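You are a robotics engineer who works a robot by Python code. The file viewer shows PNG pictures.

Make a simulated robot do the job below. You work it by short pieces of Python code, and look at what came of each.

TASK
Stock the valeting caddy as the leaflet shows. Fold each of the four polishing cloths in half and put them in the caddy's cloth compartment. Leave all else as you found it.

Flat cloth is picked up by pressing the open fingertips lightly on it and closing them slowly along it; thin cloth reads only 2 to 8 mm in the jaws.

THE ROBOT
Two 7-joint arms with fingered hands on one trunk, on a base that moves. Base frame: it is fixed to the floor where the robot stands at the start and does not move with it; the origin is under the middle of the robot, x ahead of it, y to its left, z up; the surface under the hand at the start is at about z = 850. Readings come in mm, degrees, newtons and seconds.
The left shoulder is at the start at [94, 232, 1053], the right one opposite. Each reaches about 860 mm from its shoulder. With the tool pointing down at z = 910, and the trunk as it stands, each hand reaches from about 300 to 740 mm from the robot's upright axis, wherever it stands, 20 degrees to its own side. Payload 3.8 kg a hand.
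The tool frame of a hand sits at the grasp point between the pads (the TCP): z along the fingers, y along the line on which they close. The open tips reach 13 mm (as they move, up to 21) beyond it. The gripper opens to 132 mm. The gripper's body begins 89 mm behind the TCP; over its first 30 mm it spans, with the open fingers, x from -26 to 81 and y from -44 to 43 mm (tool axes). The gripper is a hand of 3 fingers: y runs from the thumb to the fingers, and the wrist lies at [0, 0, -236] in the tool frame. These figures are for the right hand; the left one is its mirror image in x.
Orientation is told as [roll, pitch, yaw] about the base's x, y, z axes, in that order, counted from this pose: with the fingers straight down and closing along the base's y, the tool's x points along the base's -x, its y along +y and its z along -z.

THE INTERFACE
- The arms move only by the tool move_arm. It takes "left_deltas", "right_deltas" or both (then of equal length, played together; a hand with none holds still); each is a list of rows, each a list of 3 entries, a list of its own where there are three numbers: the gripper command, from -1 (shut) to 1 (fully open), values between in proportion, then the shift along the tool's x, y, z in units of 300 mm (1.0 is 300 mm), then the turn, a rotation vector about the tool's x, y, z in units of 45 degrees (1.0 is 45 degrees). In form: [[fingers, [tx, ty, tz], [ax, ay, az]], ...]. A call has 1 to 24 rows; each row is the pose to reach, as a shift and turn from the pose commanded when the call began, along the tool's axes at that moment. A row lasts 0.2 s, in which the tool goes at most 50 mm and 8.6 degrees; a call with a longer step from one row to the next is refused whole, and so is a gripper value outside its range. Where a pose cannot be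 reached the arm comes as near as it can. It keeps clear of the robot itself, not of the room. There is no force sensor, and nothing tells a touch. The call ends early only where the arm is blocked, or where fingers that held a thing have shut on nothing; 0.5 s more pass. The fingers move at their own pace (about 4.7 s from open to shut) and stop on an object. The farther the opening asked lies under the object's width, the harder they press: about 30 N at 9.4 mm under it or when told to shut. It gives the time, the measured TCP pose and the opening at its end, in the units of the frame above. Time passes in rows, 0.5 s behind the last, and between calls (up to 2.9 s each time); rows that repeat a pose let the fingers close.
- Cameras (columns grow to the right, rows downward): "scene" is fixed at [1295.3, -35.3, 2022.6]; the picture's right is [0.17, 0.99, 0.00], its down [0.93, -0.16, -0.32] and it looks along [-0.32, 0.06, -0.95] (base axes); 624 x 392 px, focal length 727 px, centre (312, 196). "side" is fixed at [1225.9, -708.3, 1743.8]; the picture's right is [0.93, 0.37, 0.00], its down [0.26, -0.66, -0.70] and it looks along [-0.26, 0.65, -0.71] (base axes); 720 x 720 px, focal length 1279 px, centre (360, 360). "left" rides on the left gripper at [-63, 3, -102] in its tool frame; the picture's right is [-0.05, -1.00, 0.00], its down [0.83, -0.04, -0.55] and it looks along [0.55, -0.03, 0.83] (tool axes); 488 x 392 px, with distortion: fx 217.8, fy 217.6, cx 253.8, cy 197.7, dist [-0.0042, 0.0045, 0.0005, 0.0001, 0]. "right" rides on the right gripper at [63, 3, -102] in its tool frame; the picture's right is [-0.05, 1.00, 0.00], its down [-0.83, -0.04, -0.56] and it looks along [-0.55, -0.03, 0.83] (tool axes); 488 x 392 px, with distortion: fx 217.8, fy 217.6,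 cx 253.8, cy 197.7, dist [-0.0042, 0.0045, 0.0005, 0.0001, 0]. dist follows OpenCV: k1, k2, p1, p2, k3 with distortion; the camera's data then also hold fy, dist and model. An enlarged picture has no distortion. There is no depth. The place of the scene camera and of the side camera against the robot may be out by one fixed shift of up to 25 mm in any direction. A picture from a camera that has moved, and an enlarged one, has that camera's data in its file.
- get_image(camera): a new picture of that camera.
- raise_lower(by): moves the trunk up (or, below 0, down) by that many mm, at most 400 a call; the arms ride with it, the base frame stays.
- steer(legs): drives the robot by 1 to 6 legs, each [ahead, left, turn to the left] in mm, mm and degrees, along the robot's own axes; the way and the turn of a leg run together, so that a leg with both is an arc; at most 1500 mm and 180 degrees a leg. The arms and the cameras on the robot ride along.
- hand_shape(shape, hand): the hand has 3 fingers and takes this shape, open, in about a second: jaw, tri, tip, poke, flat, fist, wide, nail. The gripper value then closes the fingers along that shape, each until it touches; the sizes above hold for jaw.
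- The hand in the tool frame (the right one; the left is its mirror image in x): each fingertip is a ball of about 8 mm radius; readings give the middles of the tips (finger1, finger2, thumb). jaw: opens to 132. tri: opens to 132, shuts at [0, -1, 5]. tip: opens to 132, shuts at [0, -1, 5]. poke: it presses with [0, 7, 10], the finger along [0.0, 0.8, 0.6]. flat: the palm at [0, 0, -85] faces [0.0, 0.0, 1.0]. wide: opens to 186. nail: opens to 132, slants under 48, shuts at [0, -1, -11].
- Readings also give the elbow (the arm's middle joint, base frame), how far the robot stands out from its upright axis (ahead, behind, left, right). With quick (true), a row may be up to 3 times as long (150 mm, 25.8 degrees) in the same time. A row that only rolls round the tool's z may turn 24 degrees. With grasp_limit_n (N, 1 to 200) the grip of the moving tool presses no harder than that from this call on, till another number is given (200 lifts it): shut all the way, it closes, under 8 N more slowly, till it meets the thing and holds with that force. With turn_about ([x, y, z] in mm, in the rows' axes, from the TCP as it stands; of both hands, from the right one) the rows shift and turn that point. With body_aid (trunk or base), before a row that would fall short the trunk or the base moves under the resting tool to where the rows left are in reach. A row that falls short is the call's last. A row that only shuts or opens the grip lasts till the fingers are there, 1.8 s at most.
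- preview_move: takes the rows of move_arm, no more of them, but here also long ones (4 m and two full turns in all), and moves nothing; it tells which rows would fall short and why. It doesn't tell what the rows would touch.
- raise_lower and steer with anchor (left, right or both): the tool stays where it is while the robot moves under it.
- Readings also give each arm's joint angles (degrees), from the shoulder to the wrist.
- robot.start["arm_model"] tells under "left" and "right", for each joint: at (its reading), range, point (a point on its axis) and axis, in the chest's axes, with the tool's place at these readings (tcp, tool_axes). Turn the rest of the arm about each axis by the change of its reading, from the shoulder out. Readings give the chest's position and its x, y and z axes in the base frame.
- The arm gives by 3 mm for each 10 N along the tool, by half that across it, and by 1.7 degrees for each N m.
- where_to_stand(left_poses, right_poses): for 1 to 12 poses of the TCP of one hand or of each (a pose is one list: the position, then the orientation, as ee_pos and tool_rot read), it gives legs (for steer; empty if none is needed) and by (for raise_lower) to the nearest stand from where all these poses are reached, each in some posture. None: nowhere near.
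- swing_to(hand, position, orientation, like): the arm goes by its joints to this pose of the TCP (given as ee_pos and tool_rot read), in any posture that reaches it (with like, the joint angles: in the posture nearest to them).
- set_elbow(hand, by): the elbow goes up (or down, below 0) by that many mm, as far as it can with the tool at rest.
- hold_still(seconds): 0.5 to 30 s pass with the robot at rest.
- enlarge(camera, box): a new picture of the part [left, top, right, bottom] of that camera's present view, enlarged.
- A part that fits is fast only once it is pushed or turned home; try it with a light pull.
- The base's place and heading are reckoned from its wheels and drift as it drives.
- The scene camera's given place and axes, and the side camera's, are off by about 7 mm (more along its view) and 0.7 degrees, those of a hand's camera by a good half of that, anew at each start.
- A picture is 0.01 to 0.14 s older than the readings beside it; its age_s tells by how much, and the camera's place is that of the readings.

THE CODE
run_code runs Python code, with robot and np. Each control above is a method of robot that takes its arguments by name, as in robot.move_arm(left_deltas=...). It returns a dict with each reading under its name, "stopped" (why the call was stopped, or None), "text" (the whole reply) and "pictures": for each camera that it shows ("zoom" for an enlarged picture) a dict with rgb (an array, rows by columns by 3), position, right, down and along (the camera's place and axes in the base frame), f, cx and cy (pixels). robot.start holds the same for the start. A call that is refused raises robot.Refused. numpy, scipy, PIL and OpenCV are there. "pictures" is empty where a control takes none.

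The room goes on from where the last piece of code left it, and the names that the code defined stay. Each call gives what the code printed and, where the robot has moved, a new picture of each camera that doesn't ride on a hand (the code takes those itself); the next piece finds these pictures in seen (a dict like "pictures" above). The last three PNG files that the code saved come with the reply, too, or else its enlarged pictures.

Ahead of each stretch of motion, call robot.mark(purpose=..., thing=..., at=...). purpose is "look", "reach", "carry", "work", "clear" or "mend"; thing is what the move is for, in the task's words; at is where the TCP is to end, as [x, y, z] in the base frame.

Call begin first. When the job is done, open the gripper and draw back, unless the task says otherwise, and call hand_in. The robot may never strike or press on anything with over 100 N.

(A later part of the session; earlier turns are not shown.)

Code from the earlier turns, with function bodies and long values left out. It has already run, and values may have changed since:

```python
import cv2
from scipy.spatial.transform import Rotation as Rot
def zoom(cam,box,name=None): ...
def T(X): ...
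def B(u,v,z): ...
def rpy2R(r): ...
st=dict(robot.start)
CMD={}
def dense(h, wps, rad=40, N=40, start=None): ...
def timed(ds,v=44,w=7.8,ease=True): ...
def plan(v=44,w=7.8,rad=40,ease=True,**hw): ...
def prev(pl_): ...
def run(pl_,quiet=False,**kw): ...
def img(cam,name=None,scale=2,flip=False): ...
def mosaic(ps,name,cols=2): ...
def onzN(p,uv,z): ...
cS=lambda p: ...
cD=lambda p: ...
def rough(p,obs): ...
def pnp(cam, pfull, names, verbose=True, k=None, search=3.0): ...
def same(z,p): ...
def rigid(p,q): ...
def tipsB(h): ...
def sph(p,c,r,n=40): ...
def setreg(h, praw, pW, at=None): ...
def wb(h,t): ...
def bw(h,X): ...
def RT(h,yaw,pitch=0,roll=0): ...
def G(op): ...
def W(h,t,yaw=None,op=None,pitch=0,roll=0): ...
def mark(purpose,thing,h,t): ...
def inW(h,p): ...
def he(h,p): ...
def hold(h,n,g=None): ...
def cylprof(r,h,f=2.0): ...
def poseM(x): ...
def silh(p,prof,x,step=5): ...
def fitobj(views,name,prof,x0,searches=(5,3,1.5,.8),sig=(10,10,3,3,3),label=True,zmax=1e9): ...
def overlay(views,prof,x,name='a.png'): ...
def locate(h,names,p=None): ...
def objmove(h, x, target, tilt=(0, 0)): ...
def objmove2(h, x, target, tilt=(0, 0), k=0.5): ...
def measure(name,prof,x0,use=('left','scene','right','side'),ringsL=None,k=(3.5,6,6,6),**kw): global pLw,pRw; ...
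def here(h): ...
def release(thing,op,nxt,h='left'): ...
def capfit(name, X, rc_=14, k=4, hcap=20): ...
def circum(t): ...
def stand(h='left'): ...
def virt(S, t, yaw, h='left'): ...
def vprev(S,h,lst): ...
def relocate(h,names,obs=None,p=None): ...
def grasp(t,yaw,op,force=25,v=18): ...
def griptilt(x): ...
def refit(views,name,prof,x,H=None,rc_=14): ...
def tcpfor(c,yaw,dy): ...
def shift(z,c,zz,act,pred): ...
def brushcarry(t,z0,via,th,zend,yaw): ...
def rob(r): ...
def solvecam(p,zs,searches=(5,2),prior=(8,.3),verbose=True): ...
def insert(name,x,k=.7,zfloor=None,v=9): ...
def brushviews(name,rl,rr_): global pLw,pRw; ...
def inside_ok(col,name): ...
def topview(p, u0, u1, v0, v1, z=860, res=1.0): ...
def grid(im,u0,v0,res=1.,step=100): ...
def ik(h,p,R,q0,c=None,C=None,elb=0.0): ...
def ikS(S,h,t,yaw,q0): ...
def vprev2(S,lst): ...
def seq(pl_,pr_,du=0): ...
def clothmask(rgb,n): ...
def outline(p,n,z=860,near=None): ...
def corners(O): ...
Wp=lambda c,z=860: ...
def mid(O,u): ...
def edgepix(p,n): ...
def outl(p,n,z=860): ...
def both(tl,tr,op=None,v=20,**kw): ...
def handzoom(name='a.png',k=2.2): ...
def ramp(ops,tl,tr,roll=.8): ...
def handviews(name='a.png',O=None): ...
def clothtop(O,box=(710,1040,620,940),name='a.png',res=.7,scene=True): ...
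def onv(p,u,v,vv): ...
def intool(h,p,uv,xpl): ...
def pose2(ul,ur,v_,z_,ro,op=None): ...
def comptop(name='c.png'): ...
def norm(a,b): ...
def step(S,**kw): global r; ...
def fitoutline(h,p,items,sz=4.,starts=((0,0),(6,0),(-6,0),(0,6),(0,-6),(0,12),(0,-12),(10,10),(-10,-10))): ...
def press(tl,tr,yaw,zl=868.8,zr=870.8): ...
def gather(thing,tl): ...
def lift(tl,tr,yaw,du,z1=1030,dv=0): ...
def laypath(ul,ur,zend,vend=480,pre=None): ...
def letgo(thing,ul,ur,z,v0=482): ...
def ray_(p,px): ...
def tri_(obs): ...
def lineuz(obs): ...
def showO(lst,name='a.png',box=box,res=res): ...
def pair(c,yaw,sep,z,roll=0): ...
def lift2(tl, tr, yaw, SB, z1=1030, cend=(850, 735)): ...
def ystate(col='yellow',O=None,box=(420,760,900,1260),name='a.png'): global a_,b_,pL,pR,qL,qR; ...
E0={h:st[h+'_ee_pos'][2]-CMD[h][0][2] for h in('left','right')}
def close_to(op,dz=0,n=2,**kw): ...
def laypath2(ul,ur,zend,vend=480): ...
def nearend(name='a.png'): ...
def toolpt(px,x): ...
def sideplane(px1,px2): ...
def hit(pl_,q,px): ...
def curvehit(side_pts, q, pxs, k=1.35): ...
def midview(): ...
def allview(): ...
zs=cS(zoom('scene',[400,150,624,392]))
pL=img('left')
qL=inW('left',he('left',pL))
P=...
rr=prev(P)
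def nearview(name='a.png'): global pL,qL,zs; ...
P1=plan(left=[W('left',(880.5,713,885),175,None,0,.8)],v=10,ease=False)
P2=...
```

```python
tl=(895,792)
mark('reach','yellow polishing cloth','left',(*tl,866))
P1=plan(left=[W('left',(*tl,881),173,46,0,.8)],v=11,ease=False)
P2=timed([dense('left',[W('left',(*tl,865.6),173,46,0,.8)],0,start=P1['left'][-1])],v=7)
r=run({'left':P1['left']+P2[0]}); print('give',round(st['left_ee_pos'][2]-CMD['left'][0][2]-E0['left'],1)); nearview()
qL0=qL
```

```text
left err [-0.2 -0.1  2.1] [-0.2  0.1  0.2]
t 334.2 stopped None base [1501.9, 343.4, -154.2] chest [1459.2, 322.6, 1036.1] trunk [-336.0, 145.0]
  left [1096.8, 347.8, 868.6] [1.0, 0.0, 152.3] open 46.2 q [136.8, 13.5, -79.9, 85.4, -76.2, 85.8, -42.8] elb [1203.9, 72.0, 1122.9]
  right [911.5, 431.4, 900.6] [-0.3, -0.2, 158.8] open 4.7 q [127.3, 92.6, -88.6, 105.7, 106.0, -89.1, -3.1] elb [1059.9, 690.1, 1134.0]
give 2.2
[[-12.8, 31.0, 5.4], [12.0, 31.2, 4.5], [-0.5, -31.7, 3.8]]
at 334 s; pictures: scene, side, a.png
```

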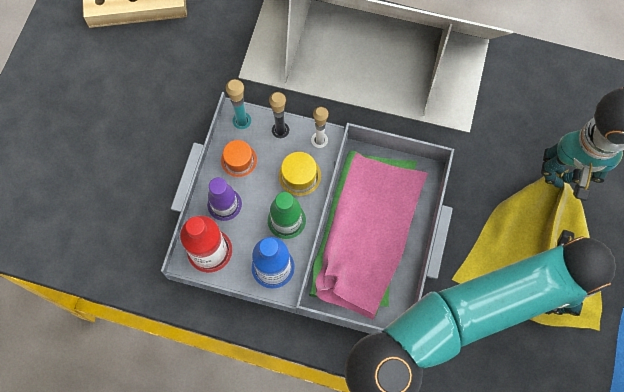

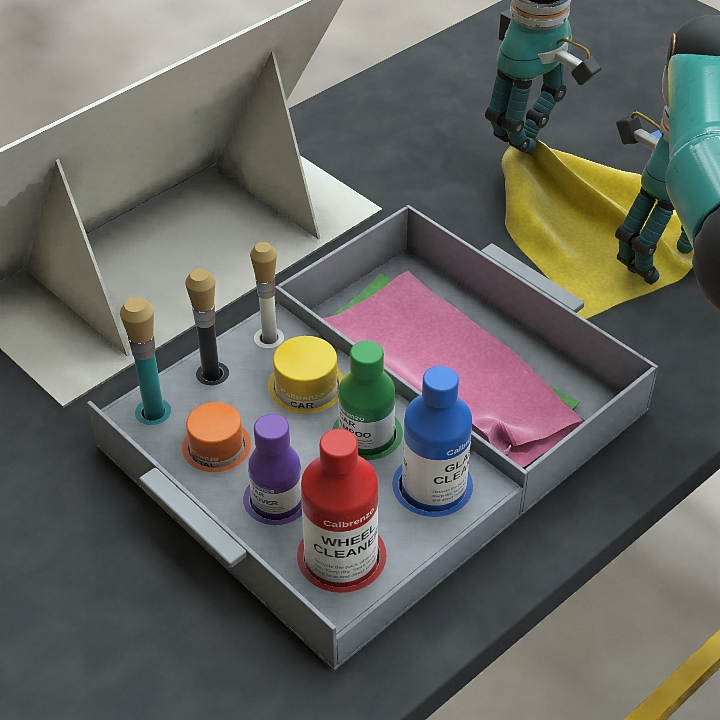

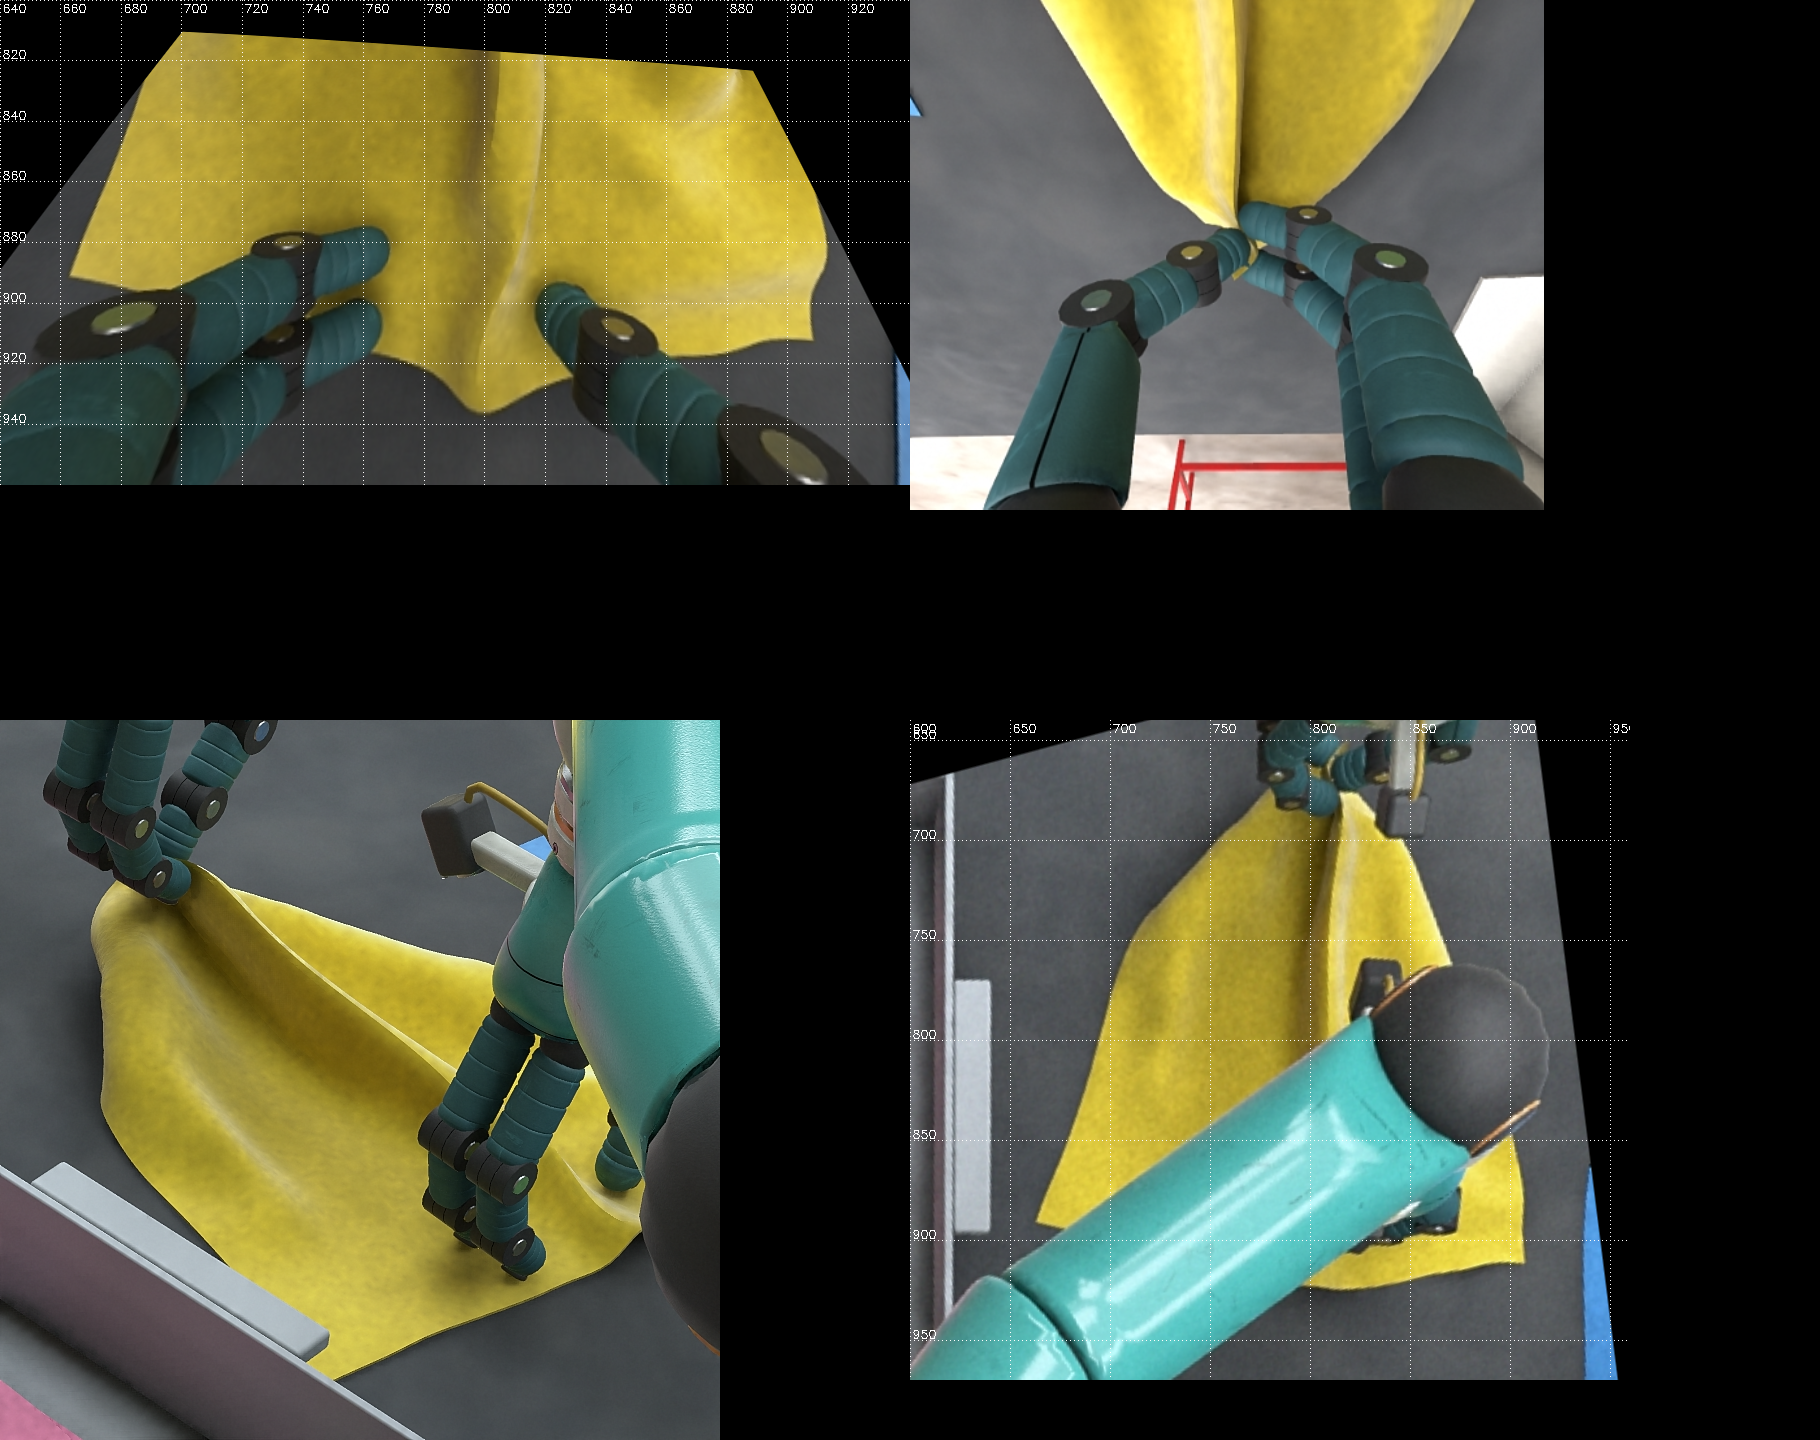

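```python
robot.mark(purpose='work',thing='fold the yellow polishing cloth',at=wb('left',(*tl,867)).round(1).tolist())
ops=[(42,.2),(38,.3),(34,.4),(30,.5),(26,.6),(22,.7),(18,.8),(14,1.0),(0,1.2),(0,1.2)]
base=CMD['left'][0].copy(); Rg=RT('left',173,0,1.2)
r=run({'left':[(base-[0,0,dz],Rg,G(o)) for o,dz in ops]},grasp_limit_n=20); nearview()
```

```text
left err [-0.2  0.1  1.6] [0.  0.1 0. ]
t 337.4 stopped None base [1501.9, 343.4, -154.2] chest [1459.1, 322.6, 1036.1] trunk [-336.0, 145.0]
  left [1096.8, 348.0, 866.9] [1.2, -0.1, 152.1] open 8.7 q [136.8, 13.3, -80.1, 85.5, -76.4, 85.7, -42.9] elb [1204.0, 73.0, 1122.1]
  right [911.6, 431.3, 900.5] [-0.3, -0.2, 158.8] open 4.7 q [127.3, 92.6, -88.6, 105.7, 106.0, -89.1, -3.1] elb [1059.9, 690.1, 1134.0]
[[-11.8, 6.7, 2.8], [12.2, 8.9, 2.6], [-0.1, -5.8, 1.2]]
at 337 s; pictures: scene, side, a.png
```

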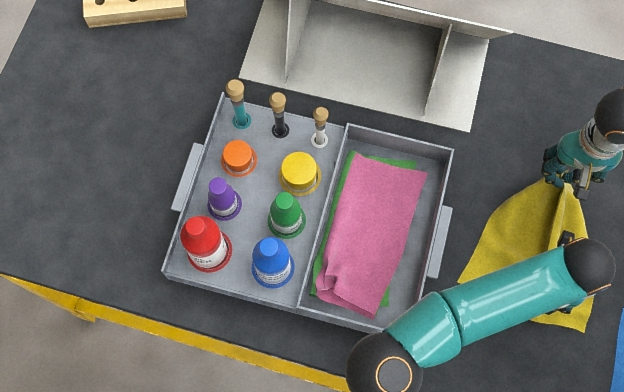

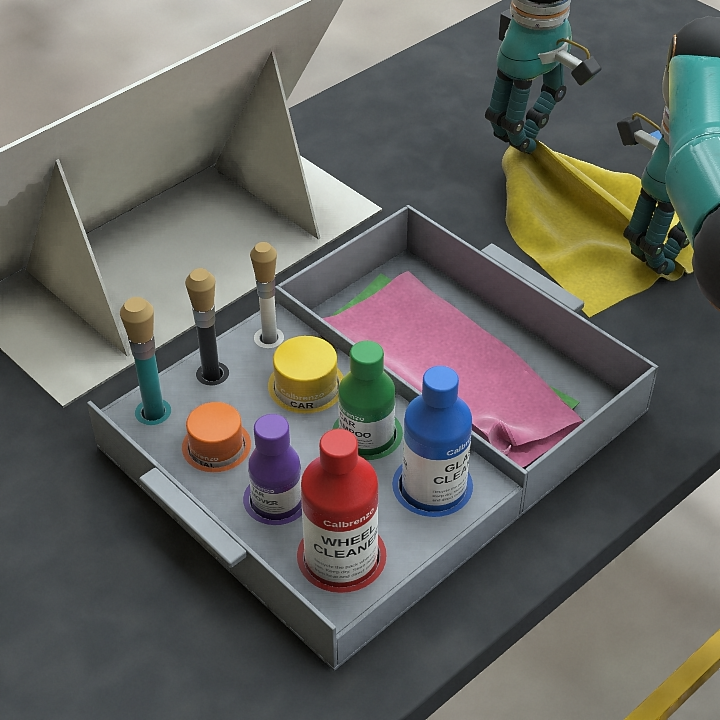

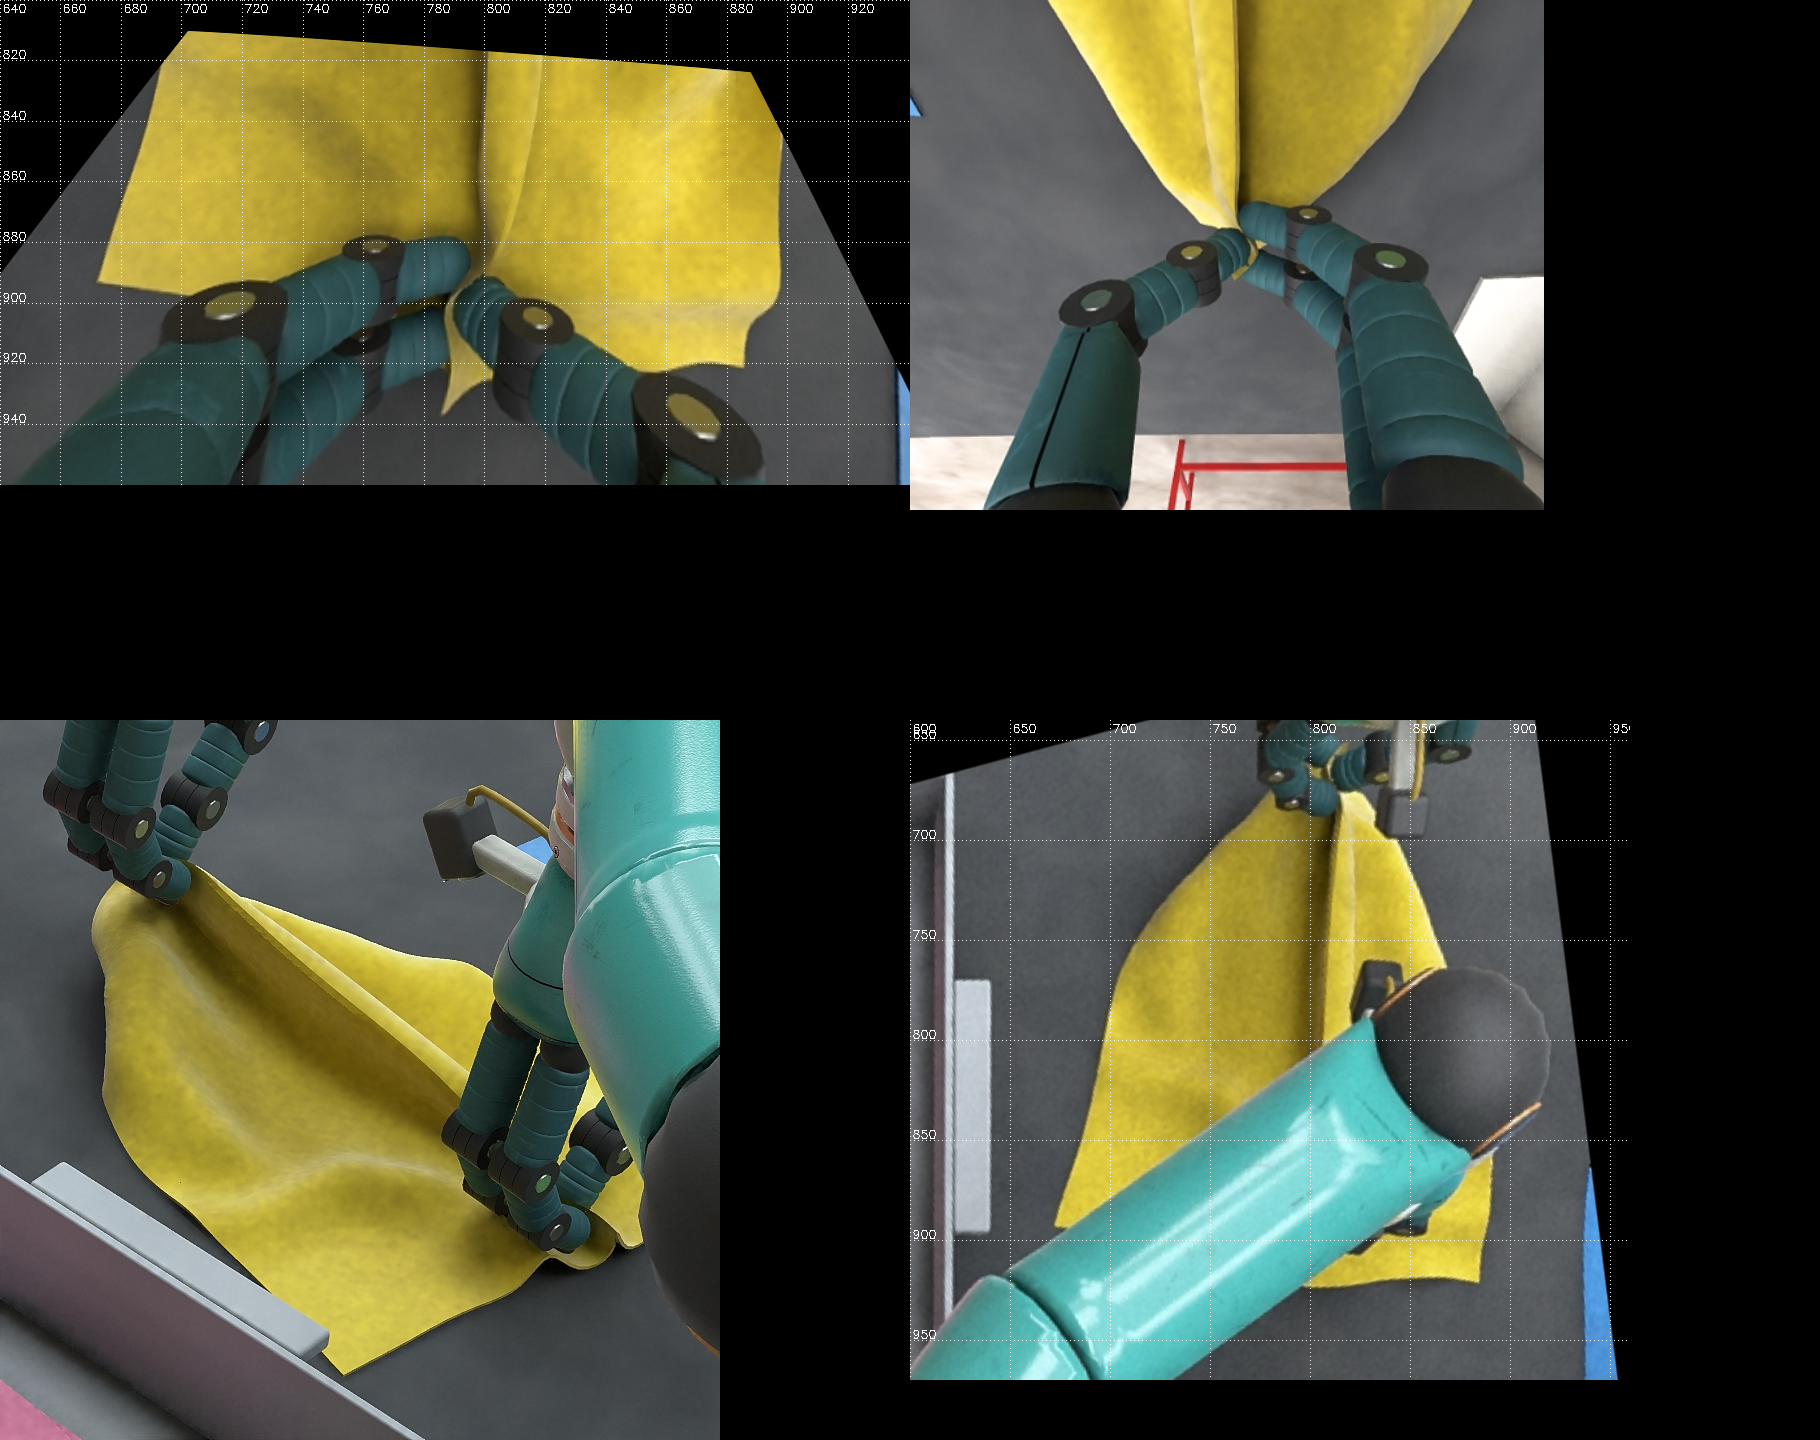

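```python
z1=zoom('side',[620,215,720,315]); z2=zoom('left',[160,120,340,265]); z3=zoom('side',[570,215,720,335])
mosaic([z1,cv2.resize(z2['rgb'],None,fx=1.8,fy=1.8),z3],'a.png',2)
aL=outl(qL,'yellow',856); print(corners(aL))
```

```text
[[825.1 692.2]
 [848.  898. ]
 [920.9 885.2]
 [892.9 672.5]]
at 337 s; pictures: a.png
```

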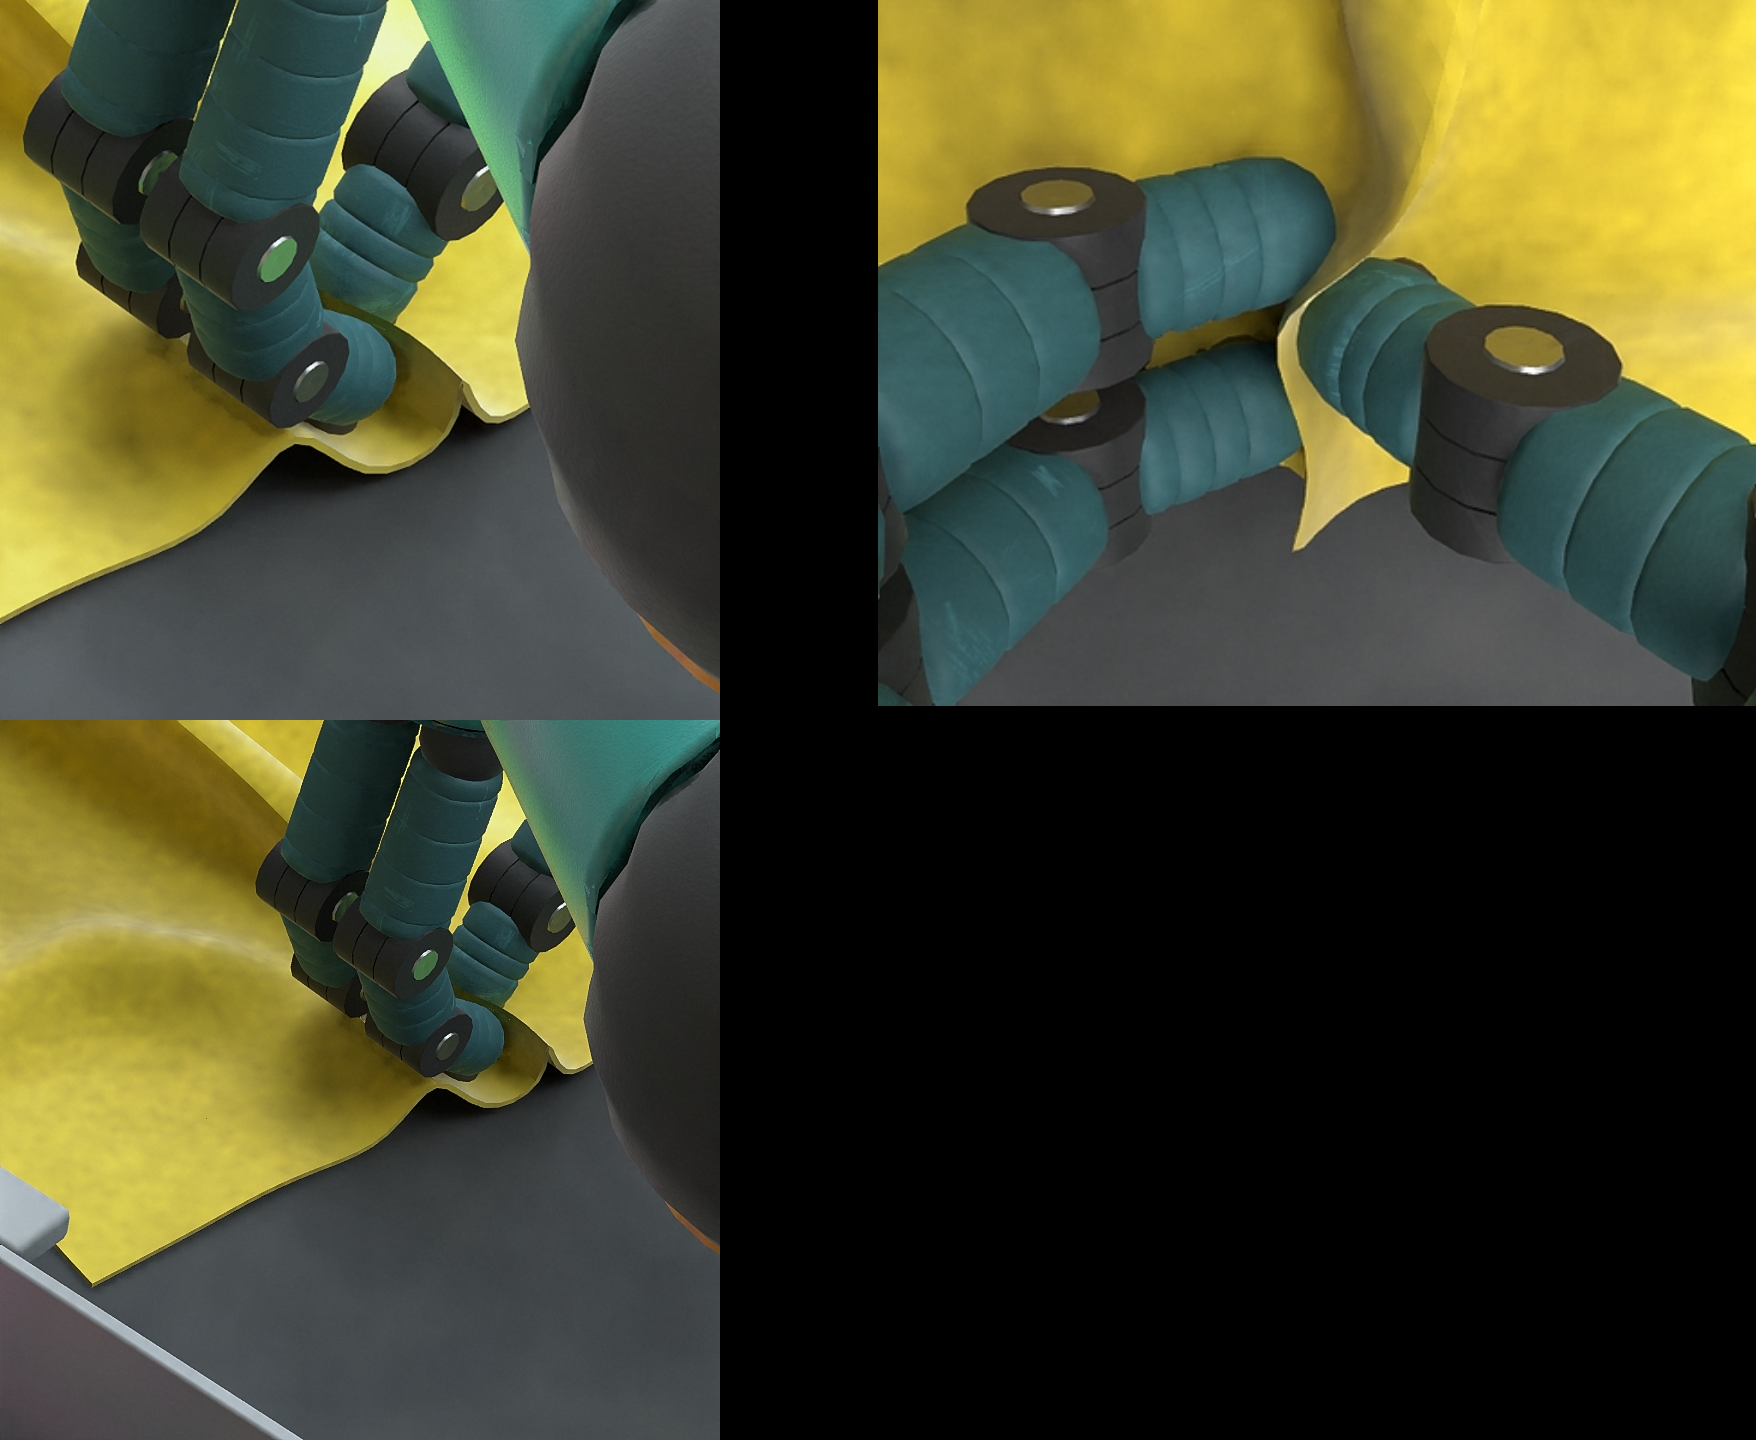

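```python
q2=inW('left',he('left',z2)); q1=cD(z1); q3=cD(z3)
cr,_=tri_([(q2,(232.8,304.4)),(q1,(463,384))]); print('crest',cr,_)
A_=T(onzN(q3,np.array([[93,1283-720.]]),858.5)[0]); print('A',A_)
# the edge lies about in the upright plane through the line from A to the crest's foot
def onplane(q,px,P0,n):
    o,d=ray_(q,px); t=((P0-o)@n)/(d@n); return T(o+t*d)
d_=np.array([cr[0]+1,cr[1]])-A_[:2]; n_=B(d_[1],-d_[0],0)-B(0,0,0); n_/=np.linalg.norm(n_)
pts=[A_]+[onplane(q1,px,B(*A_),n_) for px in [(0,620),(100,572),(195,530),(250,480),(295,440),(340,462),(380,470),(420,455),(450,425),(463,384)]]
pts=np.array(pts); print(pts.round(1)); print('len A->crest',np.linalg.norm(np.diff(pts,axis=0),axis=1).sum())
for px in [(480,410),(500,420),(527,405)]: print(T(onzN(q1,np.array([px],float),858.5)[0]))
```

```text
crest [920.9 788.  872.2] [0.4, 0.4]
A [891.9 672.7 858.5]
[[891.9 672.7 858.5]
 [901.3 708.7 863.8]
 [905.6 725.4 865.2]
 [909.8 741.5 865.9]
 [911.9 749.8 871.6]
 [913.7 756.6 876.1]
 [916.2 766.1 867.6]
 [918.3 774.1 862.4]
 [920.1 781.2 862.1]
 [921.3 785.6 865.9]
 [921.4 786.3 873.4]]
len A->crest 133.7367996277388
[918.3 799.1 858.5]
[921.5 799.4 858.5]
[922.3 804.9 858.5]
at 337 s; pictures: none, as the robot has not moved
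```

```python
mark('mend','yellow polishing cloth','left',(897,872,867))
R0=RT('left',173,0,.8)
rows=[(wb('left',(*tl,873)),R0,CMD['left'][2]),(wb('left',(*tl,874)),R0,G(20)),(wb('left',(*tl,874)),R0,G(20))]
P2=timed([dense('left',[W('left',(895,793,898),175,20,0,.8),W('left',(897,836,898),182,19,0,.8),W('left',(897,837,880),182,19,0,.8)],14,start=rows[-1])],v=14)
r=run({'left':rows+P2[0]}); nearview()
```

```text
left err [-0.2  0.4 -0. ] [  0.1   1.4 152.1]
t 343.8 stopped None base [1501.9, 343.4, -154.2] chest [1458.9, 322.6, 1036.3] trunk [-336.0, 145.0]
  left [1114.8, 389.6, 880.9] [-0.1, -0.5, -46.8] open 19.8 q [153.2, 9.0, -93.6, 82.0, -56.9, 72.6, 114.4] elb [1230.2, 127.1, 1194.1]
  right [911.3, 431.3, 900.4] [-0.3, -0.2, 158.8] open 4.7 q [127.2, 92.6, -88.6, 105.7, 105.9, -89.1, -3.1] elb [1059.9, 690.0, 1135.2]
[[-12.1, 18.0, 4.5], [12.8, 18.3, 5.4], [-0.1, -19.0, 3.9]]
at 344 s; pictures: scene, side, a.png
```

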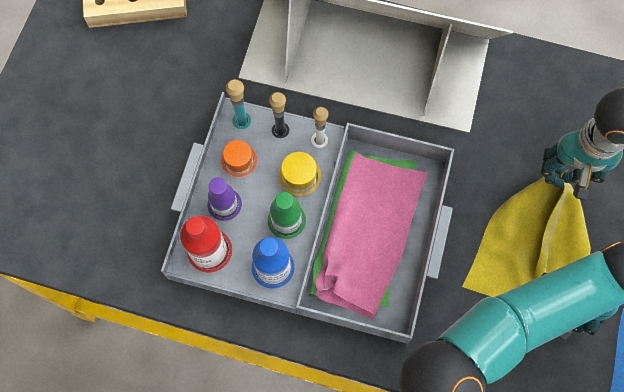

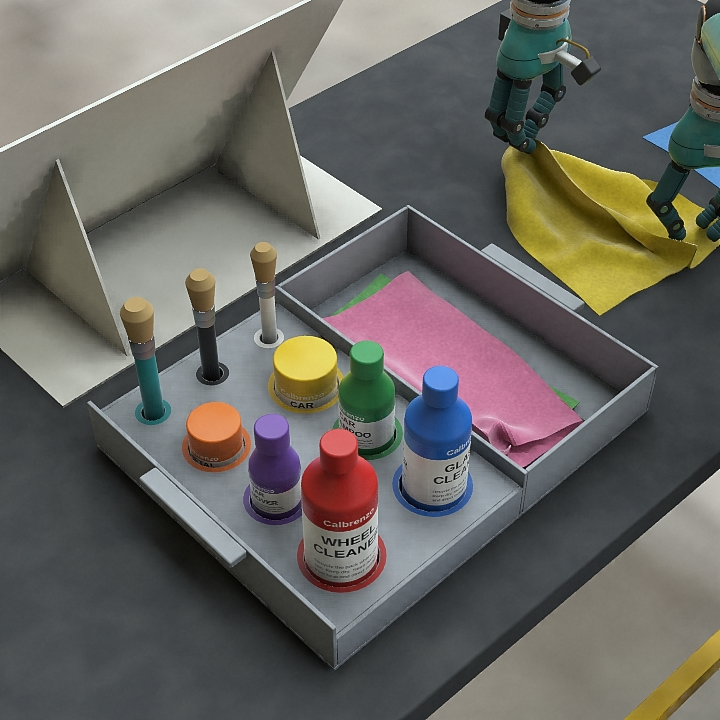

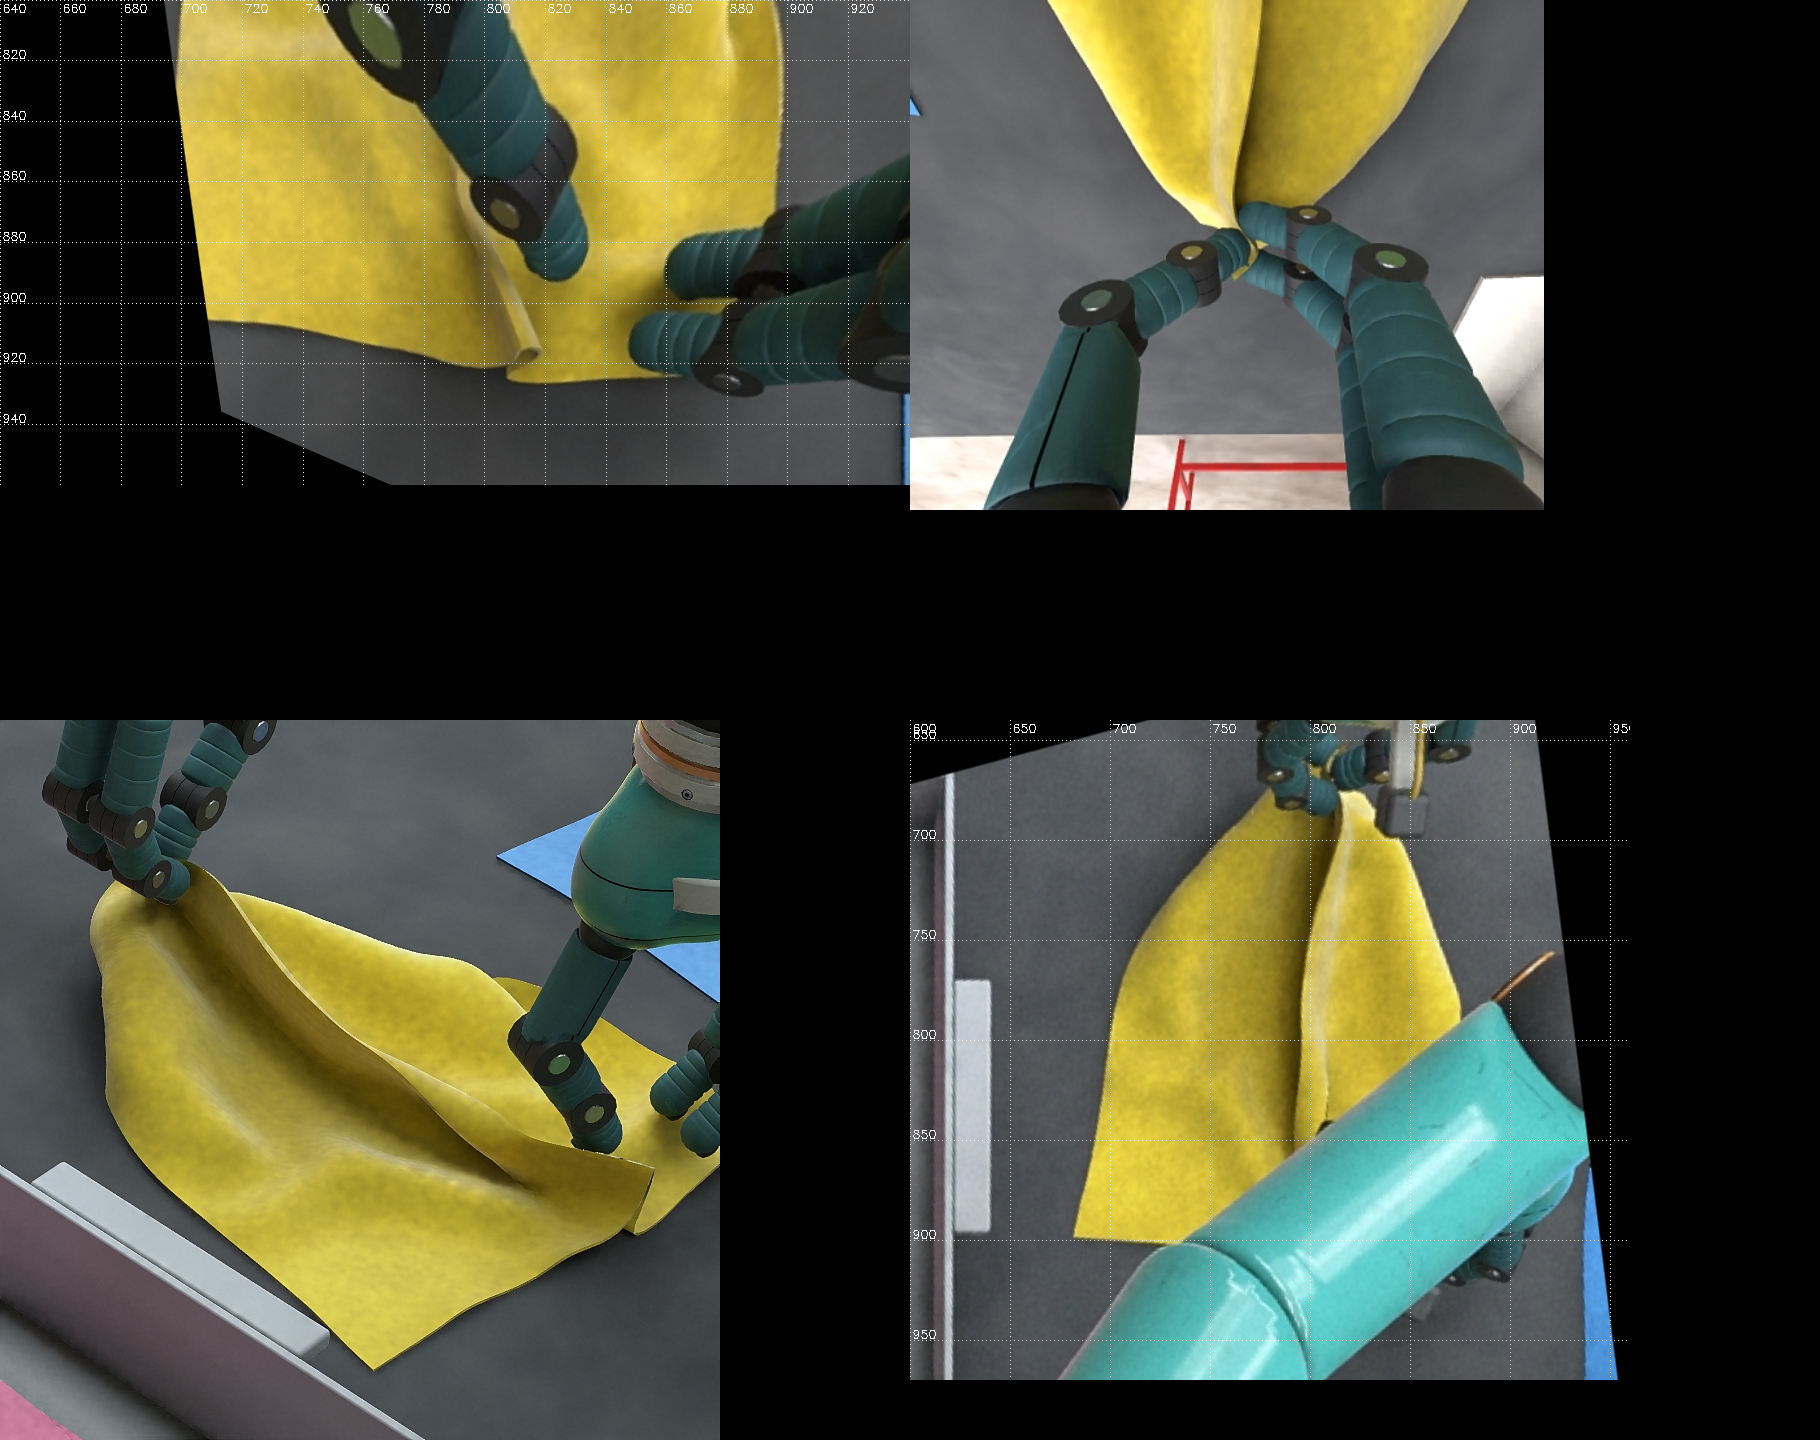

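```python
import types
used={}
def names(co):
    s_=set(co.co_names)
    for c in co.co_consts:
        if isinstance(c,types.CodeType): s_|=names(c)
    return s_
for k_,v_ in list(globals().items()):
    if isinstance(v_,types.FunctionType) and v_.__globals__ is globals():
        for nm in names(v_.__code__):
            if nm in globals() and not callable(globals()[nm]) and not isinstance(globals()[nm],types.ModuleType): used.setdefault(nm,[]).append(k_)
for k_,v_ in used.items(): print(k_,v_[:8])
```

```text
robot ['zoom', 'prev', 'run', 'img', 'mark', 'vprev', 'ikS', 'vprev2']
U ['T', 'B', 'poseM', 'topview', 'outline', 'outl', 'fitoutline', 'lineuz']
V ['T', 'B', 'poseM', 'topview', 'outline', 'outl', 'fitoutline', 'onv']
Z ['B', 'unroll', 'topview']
R0 ['rpy2R', 'R2rpy']
CMD ['sync', 'rows_from', 'dense', 'run', 'hold', 'objmove2', 'here', 'insert']
st ['upd', 'show', 'chest', 'basepose', 'f', 'tipsB', 'he', 'objmove']
AM ['fk', 'ik']
c_ ['projN', 'circ', 'resid', 'edgepts', 'silh', 'outline', 'edgepix', 'outl']
FULL ['zoomat']
x ['fitcirc', 'rough', 'solvecam', 'fitobj', 'ik', 'fitoutline']
HUE ['cmask', '_ins']
PTS ['solvepts']
cams ['solvepts', 'resid']
RING ['resid', 'pnp', 'solvecam', 'insert', 'brushviews']
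RP ['resid']
ZH ['resid']
CC ['cR', 'cL', 'cS', 'cD']
OFF ['basepose', 'sh']
WB ['toW']
RC ['pnp', 'solvecam']
REG ['setreg', 'wb', 'bw', 'RT', 'inW', 'objmove', 'stand', 'relocate']
TH ['RT']
HE ['he']
S0 ['measure', 'refit', 'capshow', 'brushviews']
RINGSR ['measure']
pRw ['measure', 'brushviews']
pLw ['measure', 'brushviews']
D0 ['measure', 'refit', 'capshow', 'brushviews']
FLOOR ['insert']
za ['capshow']
zb_ ['capshow']
r ['step']
E0 ['press']
pR ['ystate']
qL ['ystate', 'nearview']
a_ ['ystate']
pL ['ystate', 'nearview']
qR ['ystate']
b_ ['ystate']
Rt ['toolpt']
p ['toolpt']
tp_ ['toolpt']
zd ['sideplane', 'curvehit']
zs ['nearview']
at 344 s; pictures: none, as the robot has not moved
```

```python
R0=np.diag([-1.,1.,-1.])
for h in('left','right'):
    print(h,np.degrees(Rot.from_matrix(rpy2R(st[h+'_tool_rot'])@CMD[h][1].T).as_rotvec()),np.array(st[h+'_ee_pos'])-CMD[h][0],here(h))
print(np.degrees(Rot.from_matrix(RT('right',180)@CMD['right'][1].T).as_rotvec()))
print(np.degrees(Rot.from_matrix(CMD['left'][1]@RT('left',335).T).as_rotvec()))
print(robot.start['arm_model']['left']['range'] if 'range' in robot.start['arm_model']['left'] else [j['range'] for j in robot.start['arm_model']['left']['joints']])
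nearview()
z1=zoom('side',[620,190,720,290]); z2=zoom('left',[200,90,440,283]); mosaic([z1,cv2.resize(z2['rgb'],None,fx=1.8,fy=1.8),cv2.resize(pL['rgb'],None,fx=1.5,fy=1.5)],'b.png',2)
```

```text
left [-0.2  0.1  0.1] [-0.2  0.4 -0. ] [897. 837. 880.]
right [ 0.4  0.1 -0.1] [ 0.1 -0.4  1.6] [690. 802. 908.]
[0. 0. 0.]
[-0.2 -0.3 -0.9]
[[-66.0, 170.0], [-23.0, 147.0], [-147.0, 147.0], [2.0, 144.0], [-164.0, 164.0], [-115.0, 115.0], [-172.0, 172.0]]
[[-12.1, 18.0, 4.5], [12.8, 18.3, 5.4], [-0.1, -19.0, 3.9]]
at 344 s; pictures: a.png, b.png
```

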